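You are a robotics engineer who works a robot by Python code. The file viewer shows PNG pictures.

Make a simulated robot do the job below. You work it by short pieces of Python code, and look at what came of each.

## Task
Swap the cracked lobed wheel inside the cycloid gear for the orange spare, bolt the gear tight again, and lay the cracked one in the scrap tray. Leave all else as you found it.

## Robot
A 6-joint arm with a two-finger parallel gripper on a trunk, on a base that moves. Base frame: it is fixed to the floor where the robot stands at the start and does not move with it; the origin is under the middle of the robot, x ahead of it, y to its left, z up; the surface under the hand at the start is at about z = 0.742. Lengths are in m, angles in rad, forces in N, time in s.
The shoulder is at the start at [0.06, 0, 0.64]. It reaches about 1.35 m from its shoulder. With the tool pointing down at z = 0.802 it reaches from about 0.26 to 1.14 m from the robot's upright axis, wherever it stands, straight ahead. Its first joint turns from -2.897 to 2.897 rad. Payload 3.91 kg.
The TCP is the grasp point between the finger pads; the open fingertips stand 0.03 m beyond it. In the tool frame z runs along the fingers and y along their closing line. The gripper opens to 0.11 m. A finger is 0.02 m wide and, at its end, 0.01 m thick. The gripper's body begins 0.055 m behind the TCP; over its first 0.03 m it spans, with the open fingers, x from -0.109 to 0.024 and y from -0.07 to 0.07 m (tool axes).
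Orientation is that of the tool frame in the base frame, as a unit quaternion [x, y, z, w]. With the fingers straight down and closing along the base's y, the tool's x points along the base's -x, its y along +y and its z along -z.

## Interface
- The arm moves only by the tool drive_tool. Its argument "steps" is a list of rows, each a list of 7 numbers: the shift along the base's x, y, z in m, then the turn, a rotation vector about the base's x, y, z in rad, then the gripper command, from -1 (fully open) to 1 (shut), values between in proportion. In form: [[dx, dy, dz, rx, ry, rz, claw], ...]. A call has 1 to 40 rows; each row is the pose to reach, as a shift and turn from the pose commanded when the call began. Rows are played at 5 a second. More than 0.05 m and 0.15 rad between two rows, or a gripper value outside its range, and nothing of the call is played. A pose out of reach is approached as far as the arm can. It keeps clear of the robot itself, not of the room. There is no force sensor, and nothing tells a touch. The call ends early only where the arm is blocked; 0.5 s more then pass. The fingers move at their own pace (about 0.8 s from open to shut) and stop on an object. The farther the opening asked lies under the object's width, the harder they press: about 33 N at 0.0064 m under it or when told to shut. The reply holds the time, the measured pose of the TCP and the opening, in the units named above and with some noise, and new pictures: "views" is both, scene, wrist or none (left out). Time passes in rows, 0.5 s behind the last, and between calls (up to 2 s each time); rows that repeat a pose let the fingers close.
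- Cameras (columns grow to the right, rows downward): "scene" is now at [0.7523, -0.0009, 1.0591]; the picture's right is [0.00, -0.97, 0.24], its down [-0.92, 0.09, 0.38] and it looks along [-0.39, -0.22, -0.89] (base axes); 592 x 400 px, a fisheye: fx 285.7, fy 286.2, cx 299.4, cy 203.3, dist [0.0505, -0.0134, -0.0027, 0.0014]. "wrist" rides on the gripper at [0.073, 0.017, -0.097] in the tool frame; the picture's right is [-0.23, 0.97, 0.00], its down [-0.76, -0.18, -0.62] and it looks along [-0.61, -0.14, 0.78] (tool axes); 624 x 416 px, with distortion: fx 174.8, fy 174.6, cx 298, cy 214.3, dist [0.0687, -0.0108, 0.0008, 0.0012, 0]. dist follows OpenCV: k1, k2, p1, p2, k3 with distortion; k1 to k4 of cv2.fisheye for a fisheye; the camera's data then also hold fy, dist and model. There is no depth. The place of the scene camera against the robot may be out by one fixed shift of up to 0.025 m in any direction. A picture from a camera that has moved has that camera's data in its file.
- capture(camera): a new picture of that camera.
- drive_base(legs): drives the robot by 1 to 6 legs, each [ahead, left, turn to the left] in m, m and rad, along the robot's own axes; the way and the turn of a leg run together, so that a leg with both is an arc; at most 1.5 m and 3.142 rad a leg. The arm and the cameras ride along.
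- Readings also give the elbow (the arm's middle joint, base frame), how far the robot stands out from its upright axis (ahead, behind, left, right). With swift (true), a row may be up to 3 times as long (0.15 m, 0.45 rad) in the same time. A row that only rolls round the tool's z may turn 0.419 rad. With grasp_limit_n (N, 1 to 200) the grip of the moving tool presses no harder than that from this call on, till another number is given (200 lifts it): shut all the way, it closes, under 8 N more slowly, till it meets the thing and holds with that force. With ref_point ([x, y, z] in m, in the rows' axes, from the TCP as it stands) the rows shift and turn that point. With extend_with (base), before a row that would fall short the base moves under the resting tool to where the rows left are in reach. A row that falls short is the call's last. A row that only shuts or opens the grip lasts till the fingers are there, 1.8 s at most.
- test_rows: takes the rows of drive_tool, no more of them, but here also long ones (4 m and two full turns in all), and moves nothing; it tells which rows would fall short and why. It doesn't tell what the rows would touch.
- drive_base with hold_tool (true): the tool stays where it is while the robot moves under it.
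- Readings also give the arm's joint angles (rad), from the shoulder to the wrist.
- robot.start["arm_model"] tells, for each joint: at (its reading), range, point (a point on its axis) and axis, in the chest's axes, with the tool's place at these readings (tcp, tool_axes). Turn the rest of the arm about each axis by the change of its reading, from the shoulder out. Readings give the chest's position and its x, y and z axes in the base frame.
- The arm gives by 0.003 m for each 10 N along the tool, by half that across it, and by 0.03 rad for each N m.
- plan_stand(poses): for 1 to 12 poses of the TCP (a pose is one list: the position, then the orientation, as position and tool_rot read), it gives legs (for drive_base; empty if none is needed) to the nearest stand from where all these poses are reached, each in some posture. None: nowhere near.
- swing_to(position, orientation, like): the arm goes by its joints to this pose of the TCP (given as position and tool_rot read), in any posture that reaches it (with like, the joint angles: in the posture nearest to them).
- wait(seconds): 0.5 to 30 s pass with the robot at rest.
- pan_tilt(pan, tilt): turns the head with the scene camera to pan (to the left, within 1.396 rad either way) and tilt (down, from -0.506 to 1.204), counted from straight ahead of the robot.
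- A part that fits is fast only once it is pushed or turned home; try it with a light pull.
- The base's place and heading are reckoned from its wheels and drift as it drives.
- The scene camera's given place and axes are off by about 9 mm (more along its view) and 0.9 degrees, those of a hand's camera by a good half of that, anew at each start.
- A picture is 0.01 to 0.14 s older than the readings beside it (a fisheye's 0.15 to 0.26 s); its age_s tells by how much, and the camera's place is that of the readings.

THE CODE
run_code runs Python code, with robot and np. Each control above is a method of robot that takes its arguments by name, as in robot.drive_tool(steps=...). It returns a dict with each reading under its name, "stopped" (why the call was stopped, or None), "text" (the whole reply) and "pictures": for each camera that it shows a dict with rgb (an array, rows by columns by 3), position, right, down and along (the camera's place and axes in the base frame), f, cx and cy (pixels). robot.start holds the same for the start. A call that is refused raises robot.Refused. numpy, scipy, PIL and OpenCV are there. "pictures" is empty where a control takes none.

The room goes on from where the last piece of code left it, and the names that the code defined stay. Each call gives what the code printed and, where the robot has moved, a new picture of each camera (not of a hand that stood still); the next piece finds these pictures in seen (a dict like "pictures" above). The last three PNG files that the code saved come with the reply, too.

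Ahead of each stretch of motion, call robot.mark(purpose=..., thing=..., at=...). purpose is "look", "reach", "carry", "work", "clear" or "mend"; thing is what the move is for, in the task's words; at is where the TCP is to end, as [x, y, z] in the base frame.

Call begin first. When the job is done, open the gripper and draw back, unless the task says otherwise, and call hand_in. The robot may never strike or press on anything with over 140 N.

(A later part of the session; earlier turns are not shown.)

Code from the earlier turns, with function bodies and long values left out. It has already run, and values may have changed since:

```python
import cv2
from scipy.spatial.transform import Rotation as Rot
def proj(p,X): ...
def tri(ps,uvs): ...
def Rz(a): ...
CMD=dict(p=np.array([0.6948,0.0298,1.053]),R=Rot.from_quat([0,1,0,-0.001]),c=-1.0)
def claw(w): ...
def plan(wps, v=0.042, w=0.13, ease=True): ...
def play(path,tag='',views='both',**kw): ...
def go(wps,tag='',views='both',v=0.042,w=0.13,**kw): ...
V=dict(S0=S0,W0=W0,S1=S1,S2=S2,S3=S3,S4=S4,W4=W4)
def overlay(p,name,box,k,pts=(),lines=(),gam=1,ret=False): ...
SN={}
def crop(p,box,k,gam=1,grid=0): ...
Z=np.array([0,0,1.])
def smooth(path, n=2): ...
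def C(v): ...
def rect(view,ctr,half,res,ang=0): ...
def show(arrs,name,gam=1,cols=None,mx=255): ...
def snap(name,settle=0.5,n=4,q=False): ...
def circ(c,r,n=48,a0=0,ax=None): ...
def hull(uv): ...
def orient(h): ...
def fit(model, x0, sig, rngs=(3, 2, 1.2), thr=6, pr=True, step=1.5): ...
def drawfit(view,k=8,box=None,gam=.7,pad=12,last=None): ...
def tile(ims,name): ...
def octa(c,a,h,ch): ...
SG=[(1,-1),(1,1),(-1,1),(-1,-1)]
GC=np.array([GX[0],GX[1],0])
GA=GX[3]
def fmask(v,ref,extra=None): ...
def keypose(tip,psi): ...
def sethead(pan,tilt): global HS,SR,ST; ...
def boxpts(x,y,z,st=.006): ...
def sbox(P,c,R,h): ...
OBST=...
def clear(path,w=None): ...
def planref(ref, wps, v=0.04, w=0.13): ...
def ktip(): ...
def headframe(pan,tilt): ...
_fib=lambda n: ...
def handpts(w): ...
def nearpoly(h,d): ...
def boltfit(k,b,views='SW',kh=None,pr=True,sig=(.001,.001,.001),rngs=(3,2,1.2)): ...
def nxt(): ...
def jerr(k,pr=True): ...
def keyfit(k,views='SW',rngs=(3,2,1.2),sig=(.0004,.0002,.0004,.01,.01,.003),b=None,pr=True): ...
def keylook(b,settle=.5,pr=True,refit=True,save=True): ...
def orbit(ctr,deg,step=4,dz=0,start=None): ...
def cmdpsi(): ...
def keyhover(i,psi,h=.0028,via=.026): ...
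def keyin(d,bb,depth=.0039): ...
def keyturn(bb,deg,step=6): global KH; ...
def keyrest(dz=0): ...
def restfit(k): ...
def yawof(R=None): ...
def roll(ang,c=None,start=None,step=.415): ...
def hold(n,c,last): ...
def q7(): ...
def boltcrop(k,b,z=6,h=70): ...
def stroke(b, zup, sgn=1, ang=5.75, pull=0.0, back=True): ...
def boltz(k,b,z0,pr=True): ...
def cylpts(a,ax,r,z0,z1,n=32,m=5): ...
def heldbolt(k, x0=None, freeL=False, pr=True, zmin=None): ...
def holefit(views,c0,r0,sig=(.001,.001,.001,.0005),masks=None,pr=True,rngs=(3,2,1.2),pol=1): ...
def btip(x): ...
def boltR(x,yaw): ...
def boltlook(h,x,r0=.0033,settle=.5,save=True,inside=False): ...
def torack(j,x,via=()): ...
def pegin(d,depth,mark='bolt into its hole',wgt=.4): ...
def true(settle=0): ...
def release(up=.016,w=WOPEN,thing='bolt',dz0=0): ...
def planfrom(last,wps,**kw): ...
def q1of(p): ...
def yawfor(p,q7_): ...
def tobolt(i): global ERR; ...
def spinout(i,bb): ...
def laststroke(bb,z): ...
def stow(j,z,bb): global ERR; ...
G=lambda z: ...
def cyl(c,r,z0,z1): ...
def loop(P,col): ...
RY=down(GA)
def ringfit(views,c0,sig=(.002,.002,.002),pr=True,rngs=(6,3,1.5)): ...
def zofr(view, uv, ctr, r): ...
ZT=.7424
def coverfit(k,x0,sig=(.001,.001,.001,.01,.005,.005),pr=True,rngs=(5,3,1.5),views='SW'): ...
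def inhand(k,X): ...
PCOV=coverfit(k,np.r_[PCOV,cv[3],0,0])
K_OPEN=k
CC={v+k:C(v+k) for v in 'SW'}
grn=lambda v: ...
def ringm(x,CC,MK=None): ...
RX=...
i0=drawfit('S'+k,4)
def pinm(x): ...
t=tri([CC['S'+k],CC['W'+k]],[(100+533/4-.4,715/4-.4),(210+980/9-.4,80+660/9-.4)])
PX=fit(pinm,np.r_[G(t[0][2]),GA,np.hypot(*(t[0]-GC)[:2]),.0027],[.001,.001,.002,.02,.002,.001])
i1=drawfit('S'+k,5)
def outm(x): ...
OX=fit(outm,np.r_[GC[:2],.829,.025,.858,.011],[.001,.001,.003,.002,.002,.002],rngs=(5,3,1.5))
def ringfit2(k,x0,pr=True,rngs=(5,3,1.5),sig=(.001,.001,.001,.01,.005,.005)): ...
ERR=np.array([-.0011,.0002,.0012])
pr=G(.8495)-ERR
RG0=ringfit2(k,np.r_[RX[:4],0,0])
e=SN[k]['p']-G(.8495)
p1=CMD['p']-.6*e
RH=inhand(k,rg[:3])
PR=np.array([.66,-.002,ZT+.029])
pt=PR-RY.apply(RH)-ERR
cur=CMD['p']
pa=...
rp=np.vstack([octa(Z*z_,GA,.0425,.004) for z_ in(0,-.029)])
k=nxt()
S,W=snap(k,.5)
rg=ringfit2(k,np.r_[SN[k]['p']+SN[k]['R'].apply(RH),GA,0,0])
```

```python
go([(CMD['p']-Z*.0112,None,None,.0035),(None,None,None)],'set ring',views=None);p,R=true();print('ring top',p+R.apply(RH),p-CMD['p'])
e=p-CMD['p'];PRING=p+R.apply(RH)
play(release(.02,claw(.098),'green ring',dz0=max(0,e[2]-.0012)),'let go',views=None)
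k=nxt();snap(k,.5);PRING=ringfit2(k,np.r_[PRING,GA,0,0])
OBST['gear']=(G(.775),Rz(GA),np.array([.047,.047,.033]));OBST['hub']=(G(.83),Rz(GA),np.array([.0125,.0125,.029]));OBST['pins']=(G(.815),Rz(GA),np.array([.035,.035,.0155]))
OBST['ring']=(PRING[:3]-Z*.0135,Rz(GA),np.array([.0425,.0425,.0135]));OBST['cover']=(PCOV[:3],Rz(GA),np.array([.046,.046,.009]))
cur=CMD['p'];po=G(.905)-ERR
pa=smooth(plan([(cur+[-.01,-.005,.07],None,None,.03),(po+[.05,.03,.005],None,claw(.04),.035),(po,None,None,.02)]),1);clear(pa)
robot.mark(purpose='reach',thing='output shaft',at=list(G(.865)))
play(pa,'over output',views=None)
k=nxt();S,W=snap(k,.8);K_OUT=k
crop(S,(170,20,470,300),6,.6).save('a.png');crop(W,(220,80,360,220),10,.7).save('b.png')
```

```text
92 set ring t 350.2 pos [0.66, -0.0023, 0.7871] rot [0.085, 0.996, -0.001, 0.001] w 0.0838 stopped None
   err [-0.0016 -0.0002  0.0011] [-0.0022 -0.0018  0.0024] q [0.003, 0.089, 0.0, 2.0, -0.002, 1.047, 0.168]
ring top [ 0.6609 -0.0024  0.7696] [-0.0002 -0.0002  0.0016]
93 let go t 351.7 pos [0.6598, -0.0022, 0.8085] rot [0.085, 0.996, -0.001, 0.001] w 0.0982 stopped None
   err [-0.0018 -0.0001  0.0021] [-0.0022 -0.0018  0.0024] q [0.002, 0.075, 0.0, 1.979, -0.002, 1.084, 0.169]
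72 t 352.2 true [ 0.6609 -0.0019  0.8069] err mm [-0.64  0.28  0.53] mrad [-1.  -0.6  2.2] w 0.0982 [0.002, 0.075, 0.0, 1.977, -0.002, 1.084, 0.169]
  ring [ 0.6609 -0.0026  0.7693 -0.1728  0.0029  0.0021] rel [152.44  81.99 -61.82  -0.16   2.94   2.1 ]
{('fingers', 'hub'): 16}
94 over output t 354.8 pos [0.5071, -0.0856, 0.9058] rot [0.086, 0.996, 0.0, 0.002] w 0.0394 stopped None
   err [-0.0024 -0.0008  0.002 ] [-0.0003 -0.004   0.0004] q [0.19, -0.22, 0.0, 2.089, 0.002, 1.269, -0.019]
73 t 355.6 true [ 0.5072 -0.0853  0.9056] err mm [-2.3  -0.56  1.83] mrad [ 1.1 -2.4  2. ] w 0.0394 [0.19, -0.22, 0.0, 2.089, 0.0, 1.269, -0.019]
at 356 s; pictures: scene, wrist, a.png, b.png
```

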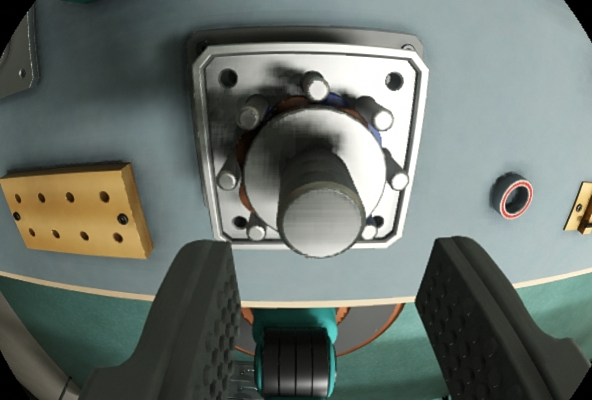

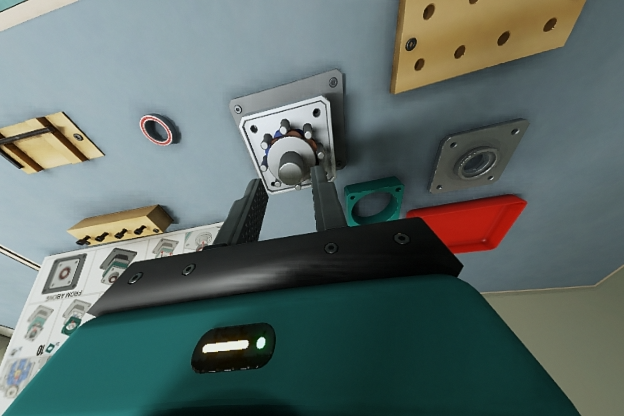

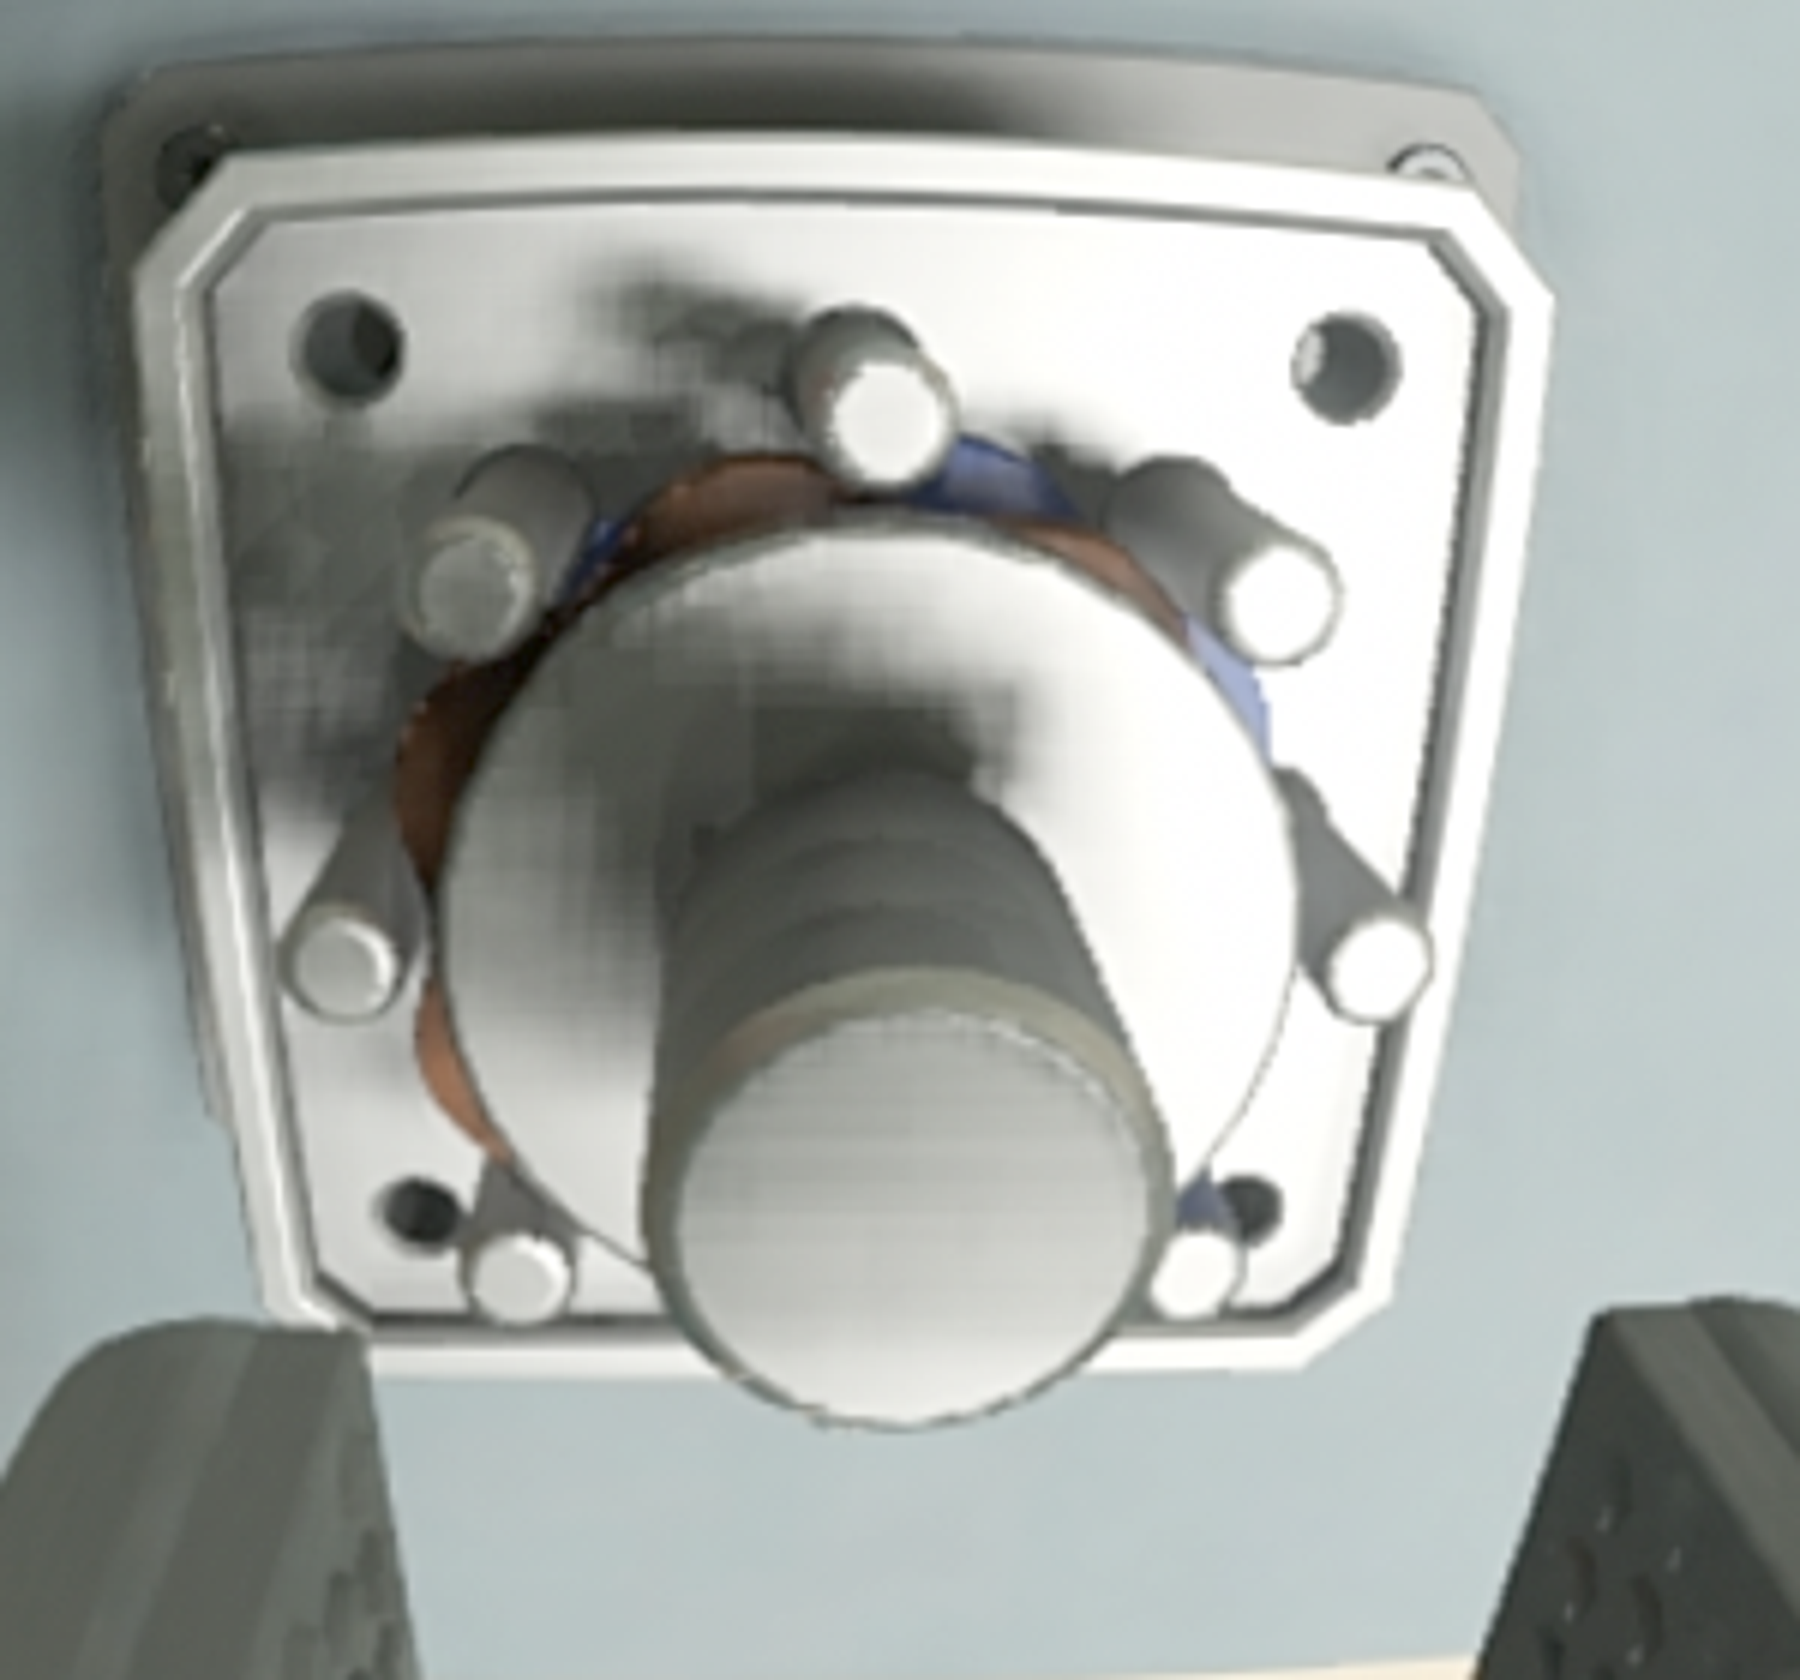

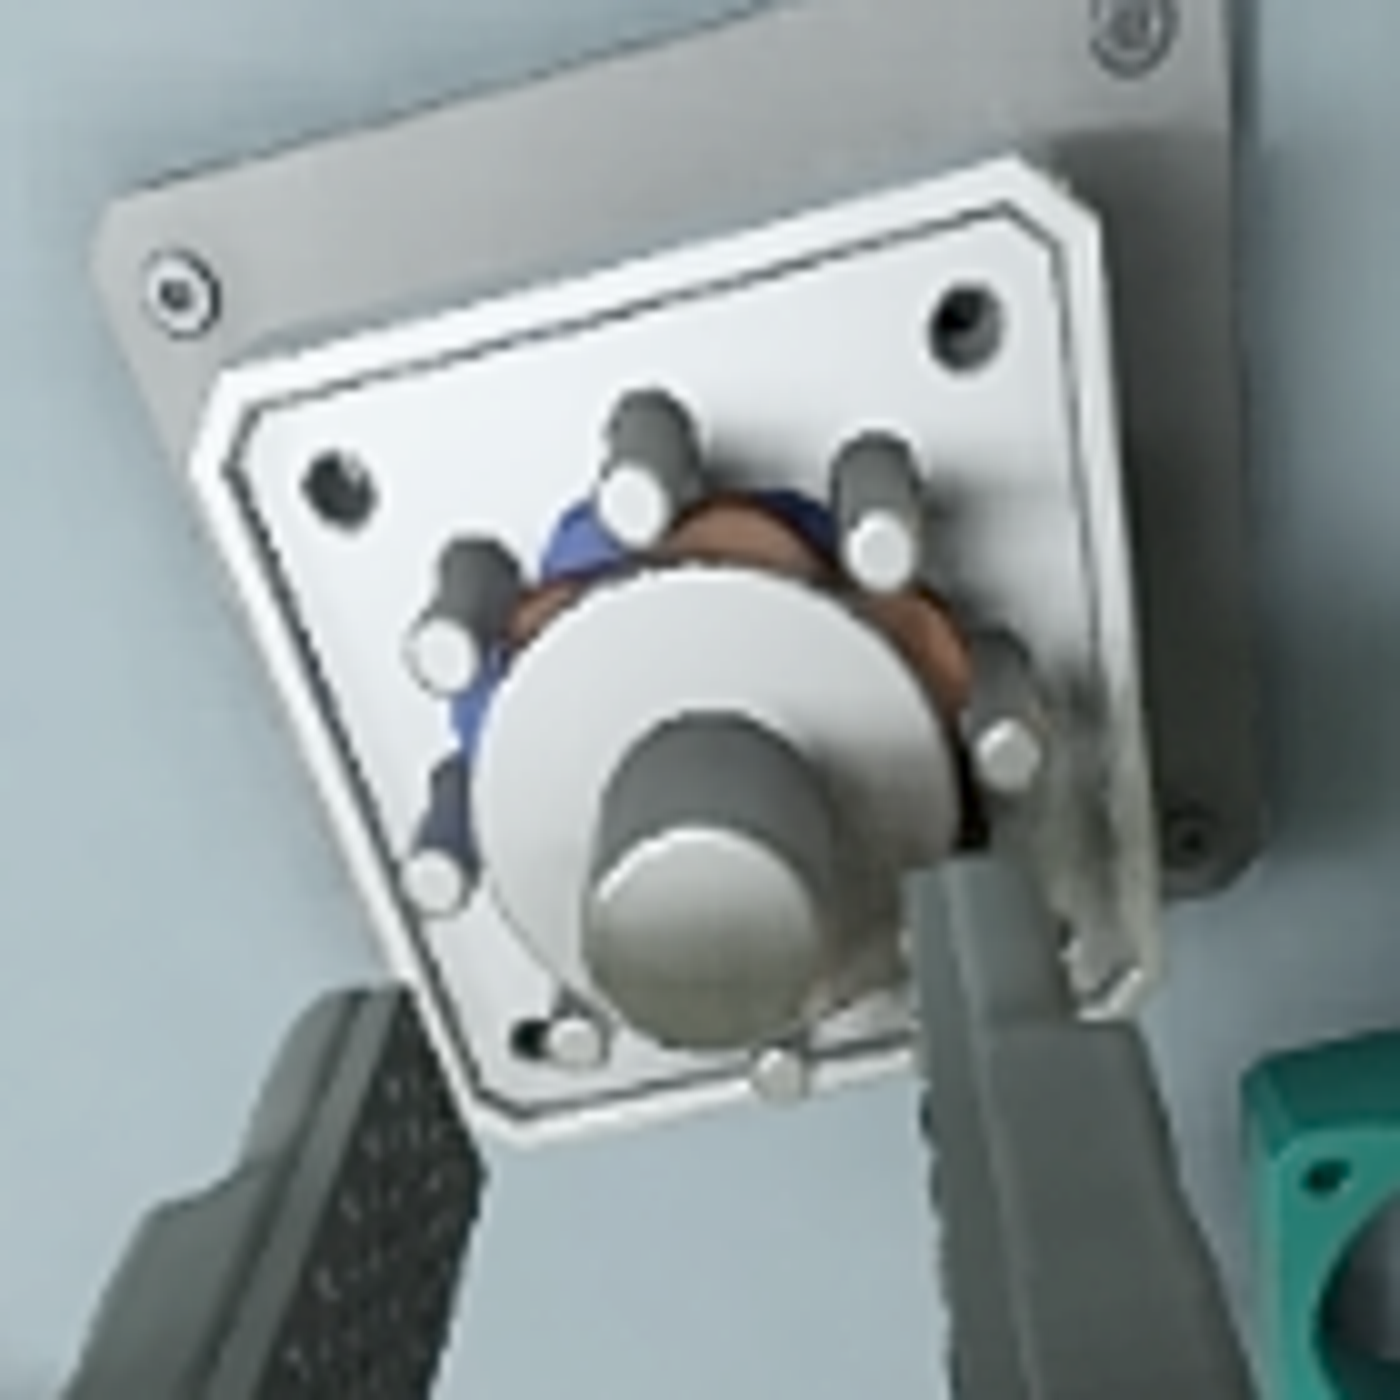

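```python
crop(V['S73'],(0,0,592,400),2,.8).save('a.png');crop(V['W73'],(0,0,624,416),2,.8).save('b.png')
```

```text
at 356 s; pictures: a.png, b.png
```

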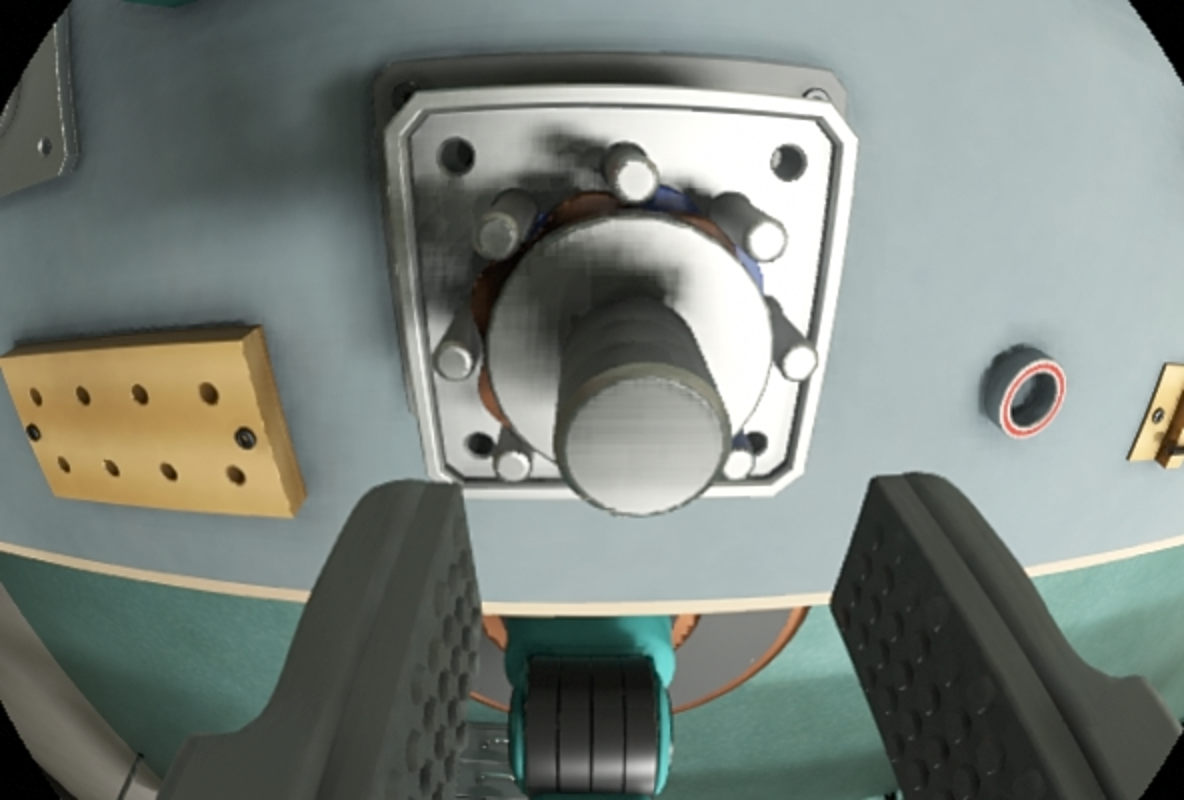

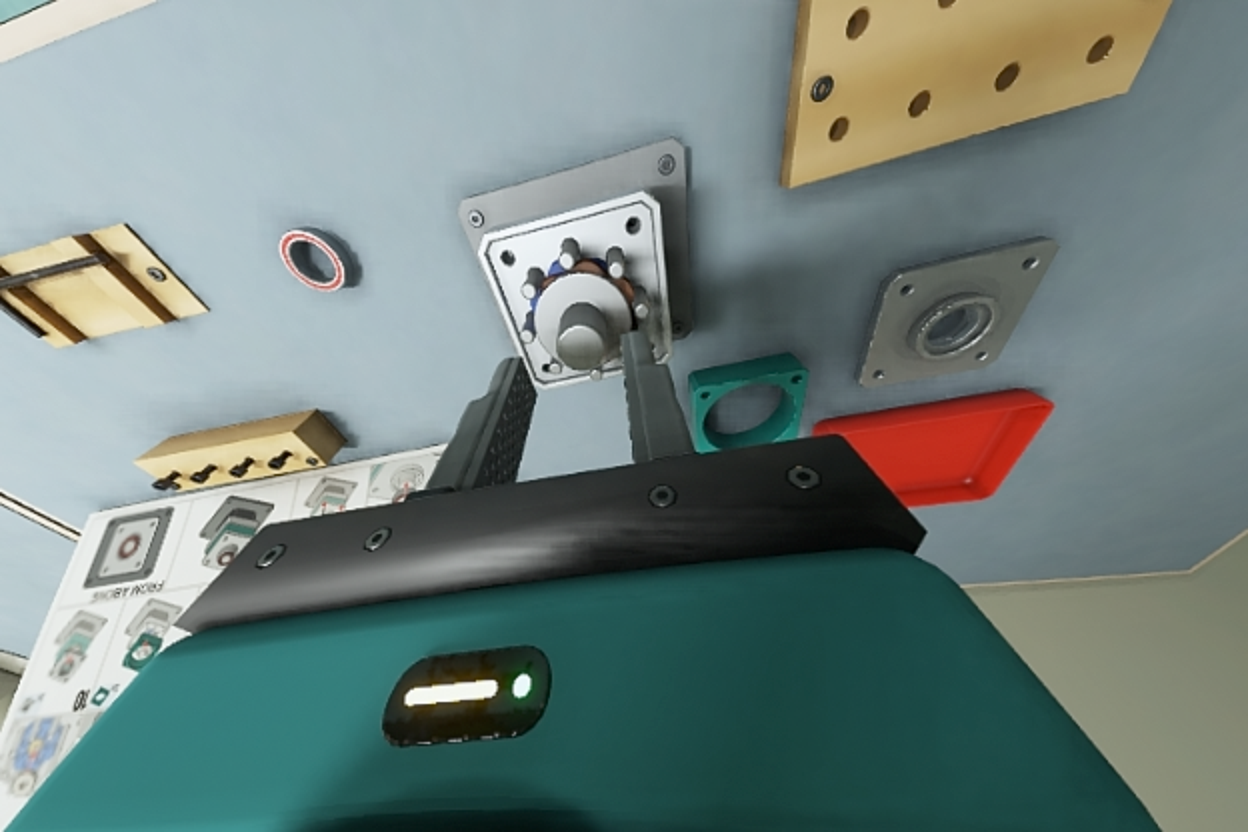

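```python
cc,cR,ch=OBST['card'];M=cR.as_matrix()
def cardrect(v,u0,u1,v0,v1,res):
    c=C(v);us=np.arange(u0,u1,res);vs=np.arange(v1,v0,-res)
    X=cc+us[None,:,None]*M[:,0]+vs[:,None,None]*M[:,1]
    uv=proj(c,X.reshape(-1,3)).reshape(len(vs),len(us),2).astype(np.float32)
    return np.clip(cv2.remap(c['rgb'].astype(np.float32),uv[...,0],uv[...,1],cv2.INTER_CUBIC),0,255)
sc=[]
for v in V:
    try:
        c=C(v)
        P=cc+np.array([[a,b,0] for a in(-.15,0,.15) for b in(-.1,0,.1)])@M.T
        dep=(P-c['position'])@np.array(c['along'])
        uv=proj(c,P);h,w=c['rgb'].shape[:2]
        ok=(dep>0)&(uv[:,0]>0)&(uv[:,0]<w)&(uv[:,1]>0)&(uv[:,1]<h)
        if ok.sum()>=6 and v[0]=='S': sc.append((cv2.contourArea(cv2.convexHull(uv[ok].astype(np.float32))),ok.sum(),v))
    except Exception as e: pass
print(sorted(sc)[::-1][:10])
b=sorted(sc)[::-1][0][2]
show([cardrect(b,-.21,.21,-.15,.15,.0003)],'a.png')
```

```text
[(34955.43843104667, np.int64(6), 'S3'), (29487.282530006254, np.int64(6), 'S2'), (25061.047650463137, np.int64(6), 'S29'), (3417.704996935674, np.int64(9), 'S1')]
at 356 s; pictures: a.png
```

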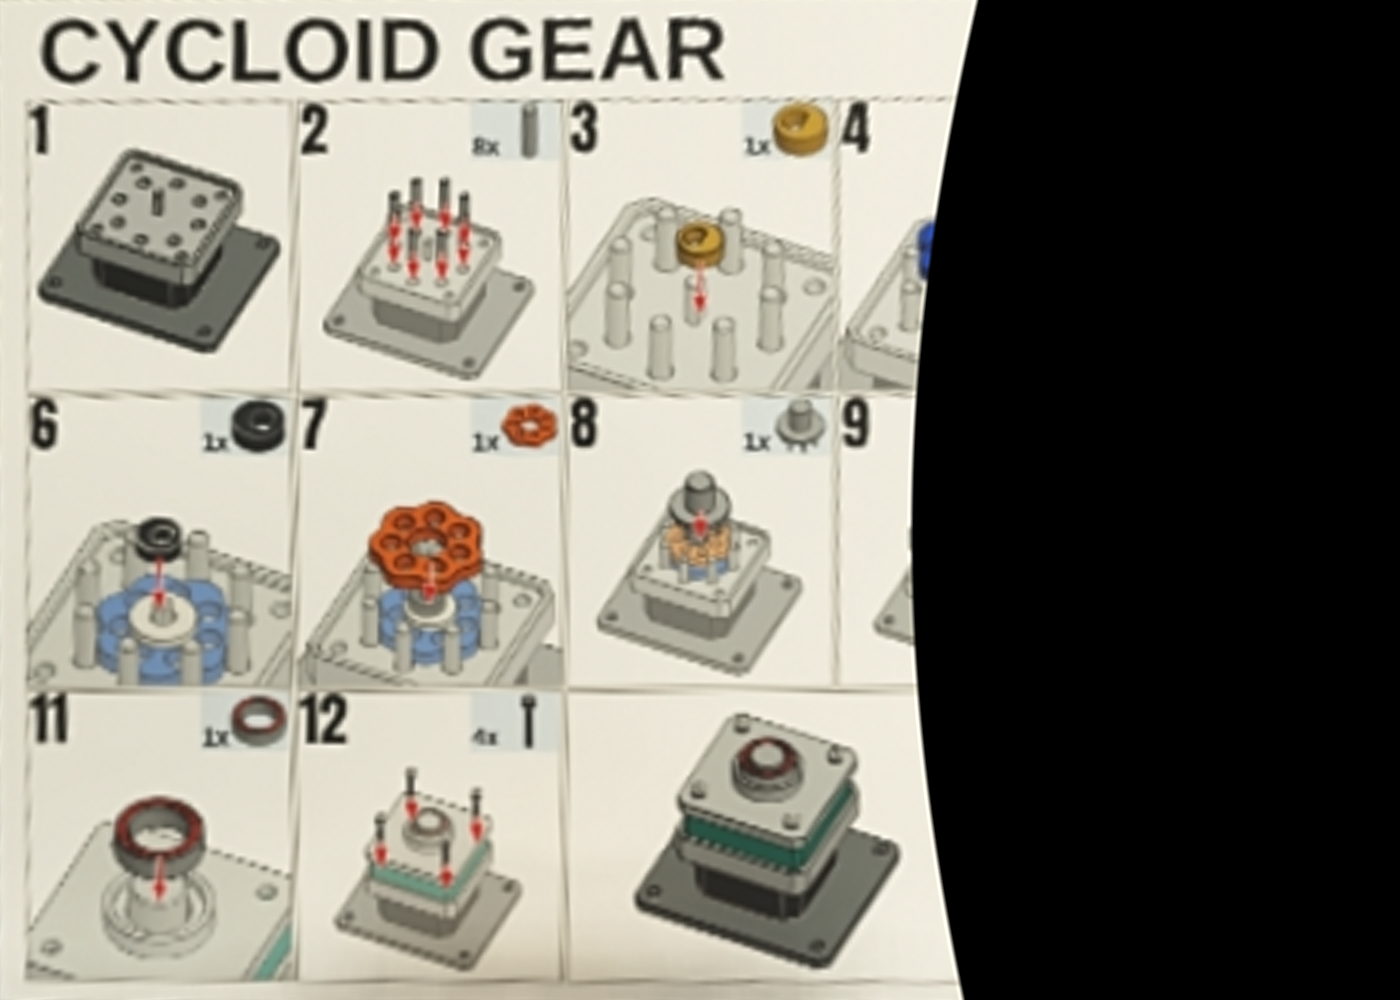

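```python
def pinpos(k,r=.031): a=GA+k*np.pi/4;return GC+r*np.array([np.cos(a),np.sin(a),0])
def outfit(k,x0,sig=(.001,.001,.001,.0005,.0005,.001),pr=True,rngs=(4,2.5,1.5)):
    CC={v+k:C(v+k) for v in 'SW'};MK={v:fmask(v,np.array(x0[:3])) for v in CC}
    def m(x):
        M=[]
        for v,c in CC.items():
            top=orient(proj(c,circ(x[:3],x[3],96)))
            sh=hull(proj(c,np.vstack([circ(x[:3],x[3]+.0012,48),circ(x[:3]-Z*x[5],x[3]+.0012,48)])))
            M.append(dict(view=v,uv=top,pol=0,mask=MK[v]))
            M.append(dict(view=v,uv=orient(proj(c,circ(x[:3]-Z*x[5],x[4],96))),pol=0,mask=(lambda P,sh=sh,mk=MK[v]:mk(P)&(np.array([cv2.pointPolygonTest(sh.astype(np.float32),(float(a),float(b)),True) for a,b in P])<-2))))
        return M
    return fit(m,x0,sig,rngs=rngs,pr=pr)
OUT0=outfit('73',np.r_[G(.858),.0115,.025,.029])
tile([drawfit('S73',5,(210,60,420,270)),drawfit('W73',12,(255,110,330,197))],'a.png')
```

```text
n [125, 192, 24, 66] med 0.31437916947917915 
 x [ 0.5082 -0.0849  0.856   0.0118  0.0249  0.0261] 
 sd [0.0285 0.0142 0.0548 0.0186 0.0177 0.066 ]
at 356 s; pictures: a.png
```

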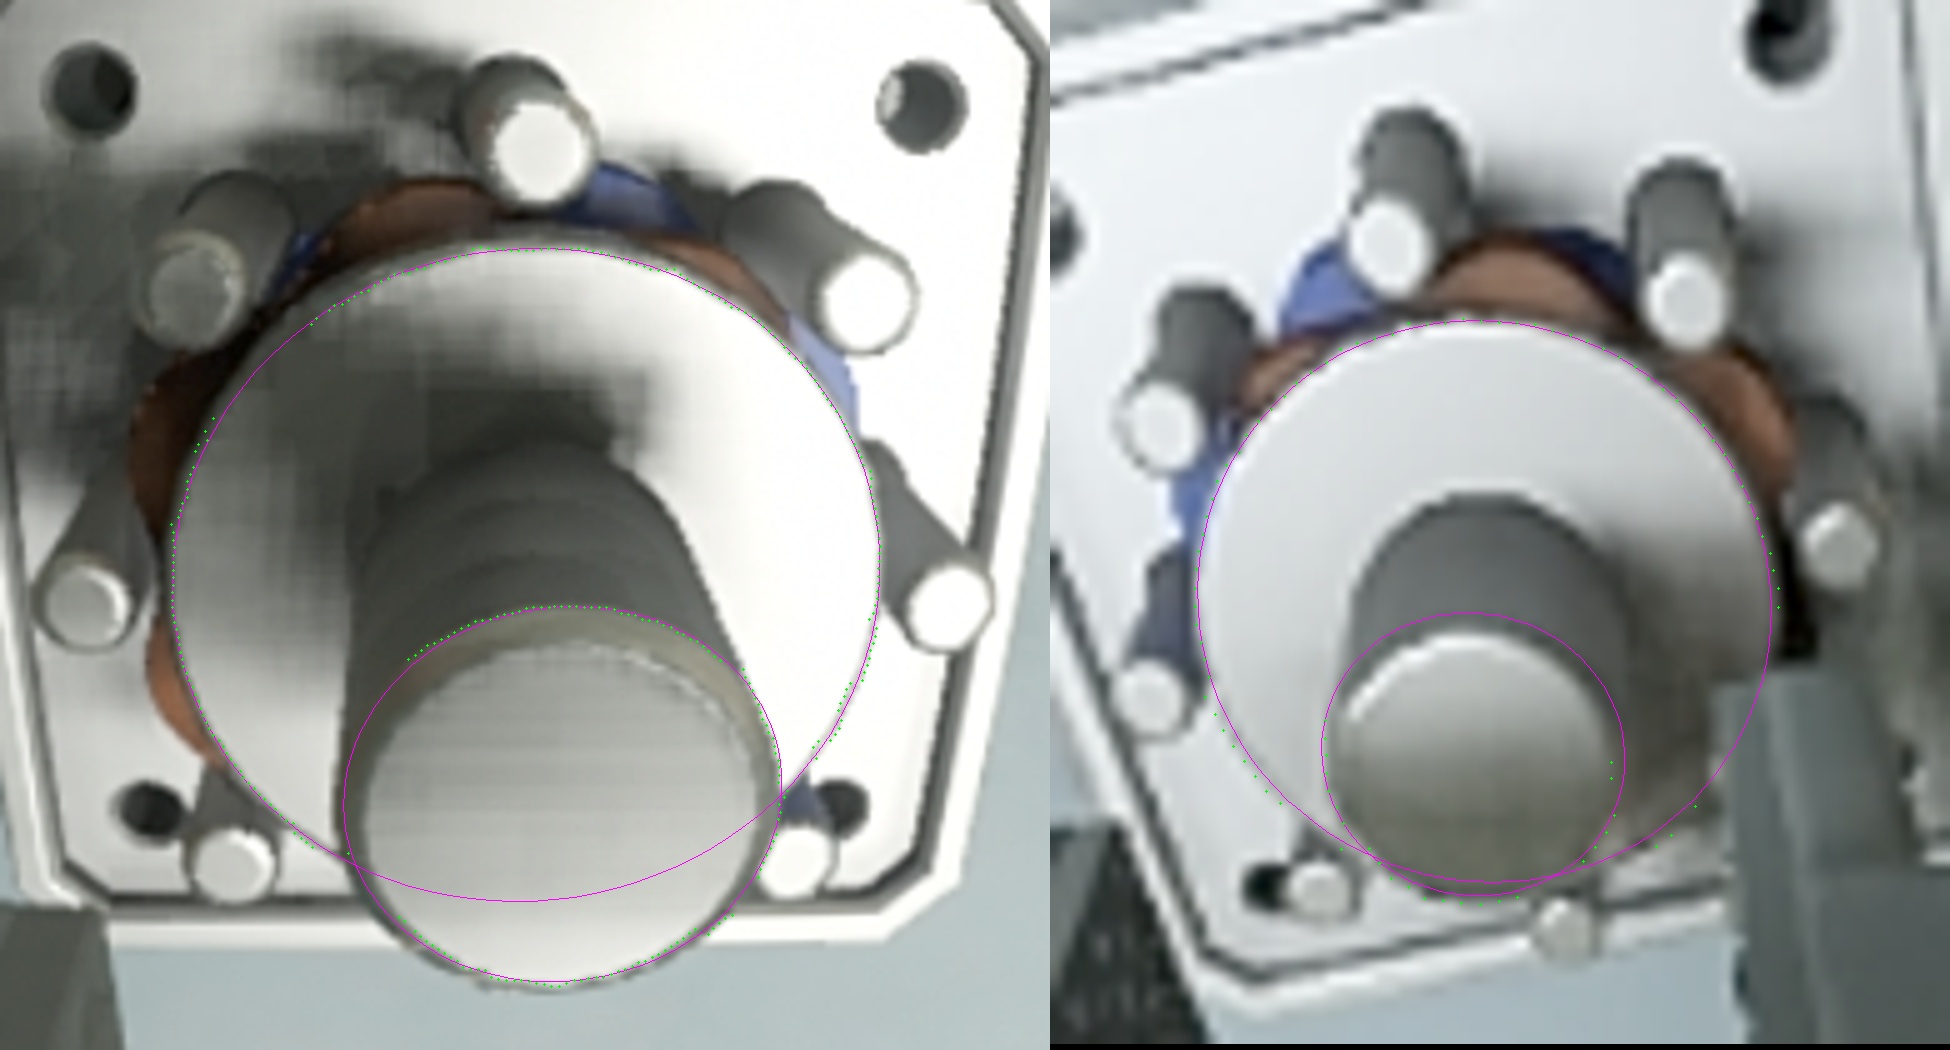

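```python
pg=np.array([.5083,-.0848,.868])
robot.mark(purpose='reach',thing='output shaft of the gear',at=list(pg))
path=plan([(pg-ERR+Z*.012,RY,None,.025),(pg-ERR,RY,None,.012)])
path+=hold(1,1,path[-1])
r=play(path,'grip output',views=None,grasp_limit_n=200)
k=nxt();snap(k);K_OUTG=k
OUT1=outfit(k,OUT0,sig=(.001,.001,.001,1e-5,1e-5,1e-5))
robot.mark(purpose='carry',thing='output shaft of the gear',at=[.665,-.14,.81])
p0=CMD['p'].copy()
r=go([(p0+Z*.004,None,1,.004),(p0+Z*.024,None,1,.01),(p0+Z*.047,None,1,.023)],'lift output',views=None)
k=nxt();snap(k);K_OUTL=k
crop(V['S'+k],(150,0,480,330),4,.8).save('a.png');crop(V['W'+k],(220,70,370,250),7,.8).save('b.png')
```

```text
95 grip output t 357.1 pos [0.5063, -0.0863, 0.868] rot [0.086, 0.996, -0.001, 0.001] w 0.0231 stopped None
   err [-0.0031 -0.0013  0.0012] [-0.0022 -0.0018  0.0004] q [0.19, -0.201, 0.0, 2.145, 0.0, 1.196, -0.019]
74 t 357.7 true [ 0.508  -0.0857  0.8677] err mm [-1.37 -0.74  0.88] mrad [ 0.8 -1.3  2. ] w 0.0231 [0.19, -0.202, 0.0, 2.145, 0.0, 1.196, -0.019]
n [72, 151, 20, 58] med 0.281906932961867 
 x [ 0.5081 -0.0856  0.8571  0.0123  0.0252  0.0261] 
 sd [0.024  0.0134 0.0194 0.0169 0.0167 0.0123]
96 lift output t 359.0 pos [0.5097, -0.0863, 0.9131] rot [0.086, 0.996, -0.001, 0.001] w 0.0231 stopped None
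   err [ 0.0003 -0.0013 -0.0007] [-0.0022 -0.0018  0.0004] q [0.19, -0.218, 0.0, 2.073, 0.0, 1.285, -0.021]
75 t 359.5 true [ 0.5096 -0.0862  0.9136] err mm [ 0.22 -1.23 -0.2 ] mrad [ 1.4 -1.   1.9] w 0.0231 [0.19, -0.218, 0.0, 2.073, 0.0, 1.285, -0.021]
at 359 s; pictures: scene, wrist, a.png, b.png
```

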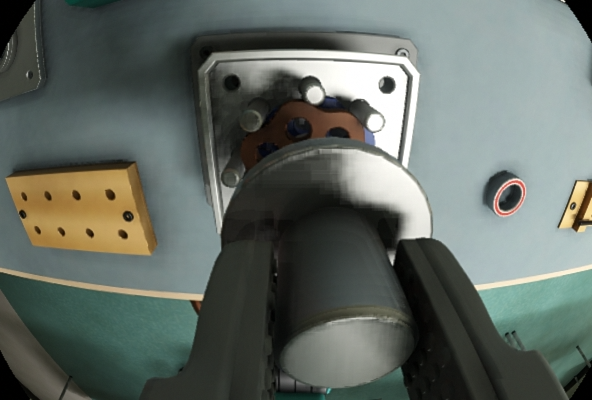

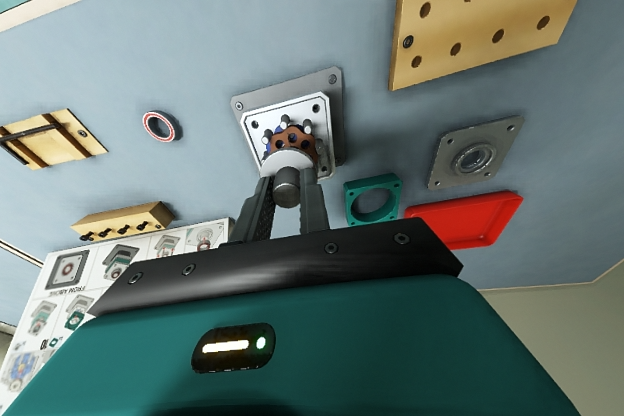

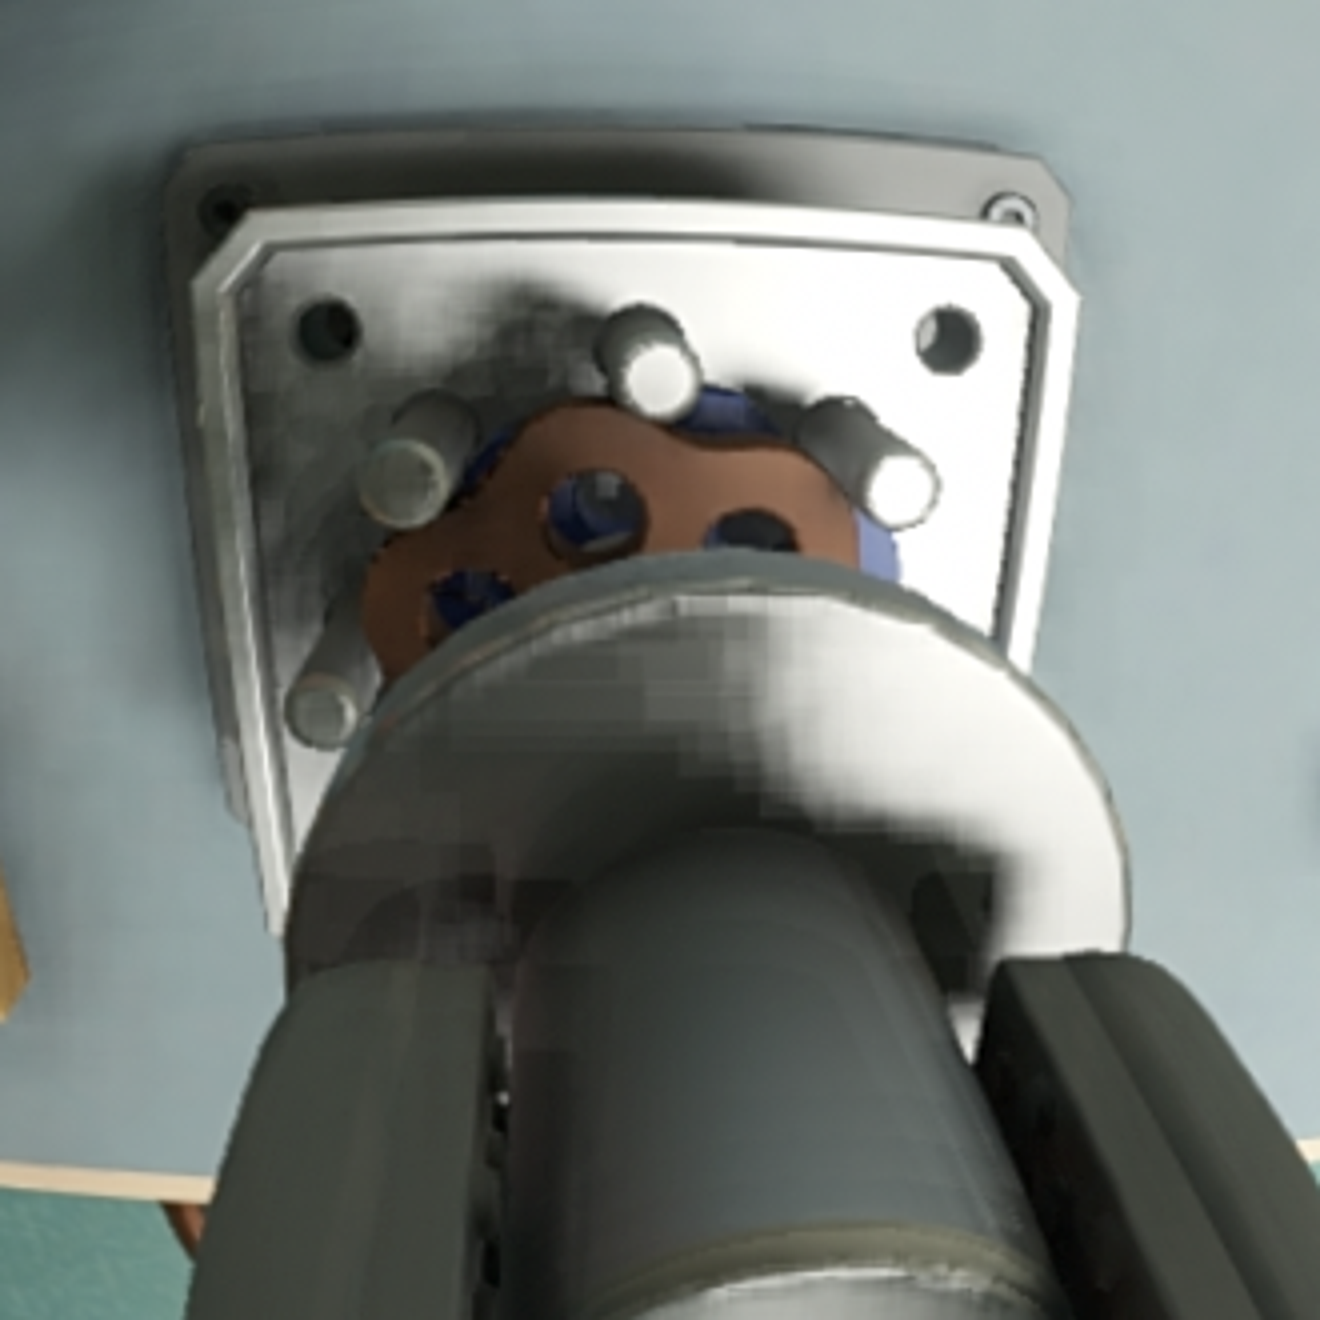

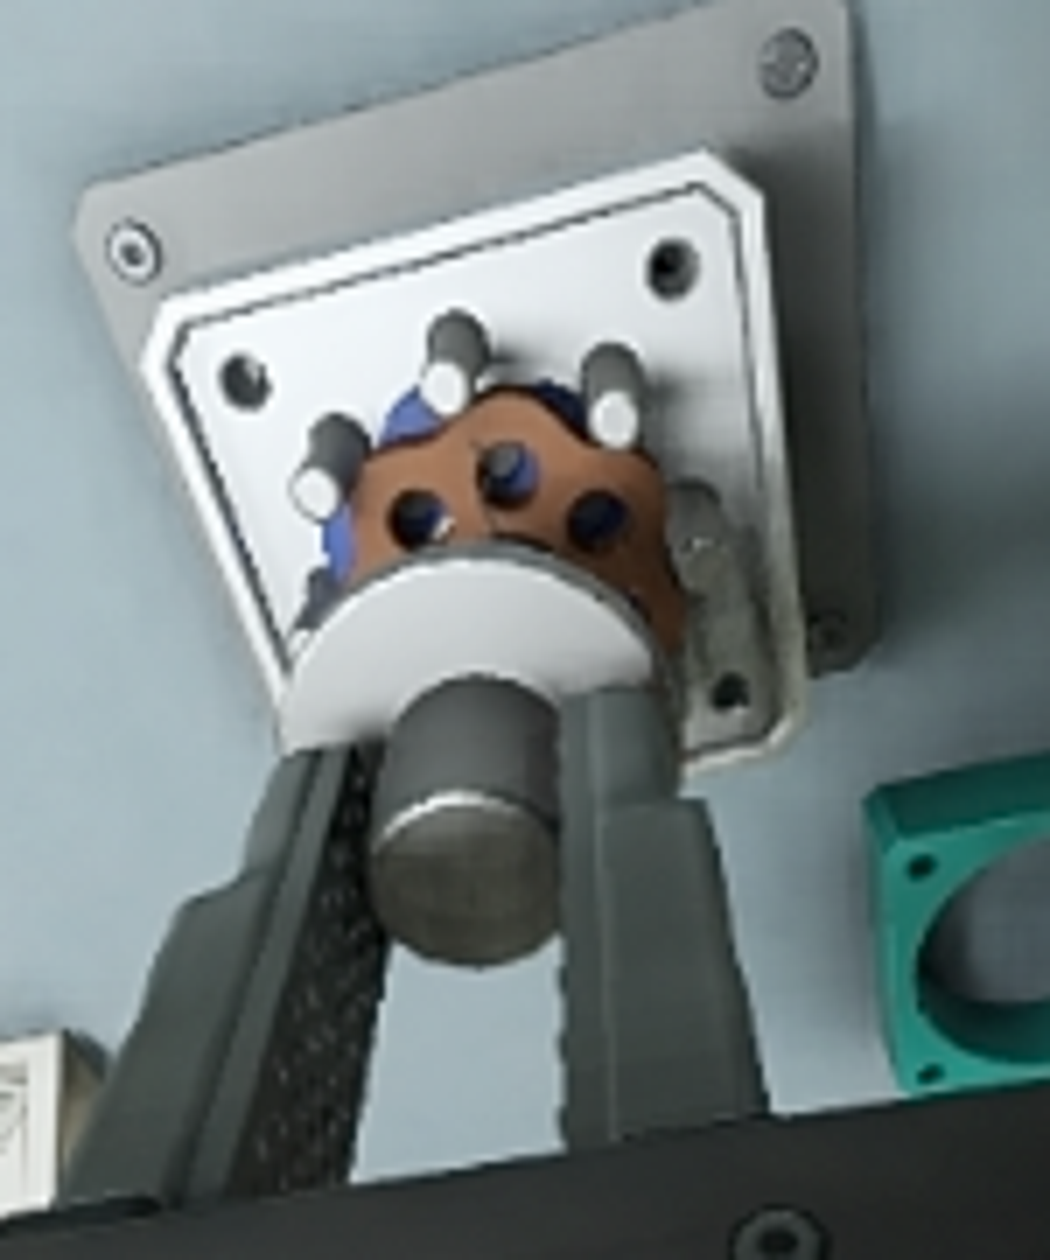

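```python
k=K_OUTL
show([rect('S'+k,G(.8235),.04,.0001,GA),rect('W'+k,G(.8235),.04,.0001,GA)],'a.png',.7)
print(C('S'+k)['position']-SN[k]['p'],C('W'+k)['position']-SN[k]['p'])
dz=SN[k]['p']-SN[K_OUTG]['p']
OUT2=outfit(k,np.r_[OUT1[:3]+dz,OUT1[3:]],sig=(.001,.001,.001,1e-5,1e-5,1e-5))
print(inhand(K_OUTG,OUT1[:3]),inhand(k,OUT2[:3]))
tile([drawfit('S'+k,4,(210,120,450,400)),drawfit('W'+k,12,(255,130,330,215))],'b.png')
```

```text
[0.0422 0.0011 0.0147] [-0.0629  0.036   0.1024]
n [116, 175, 21, 51] med 0.41057158298588425 
 x [ 0.5097 -0.0861  0.9033  0.012   0.025   0.0269] 
 sd [0.0288 0.014  0.0211 0.018  0.0194 0.0507]
[-0.      0.0002  0.0106] [-0.0001  0.0002  0.0103]
at 359 s; pictures: a.png, b.png
```

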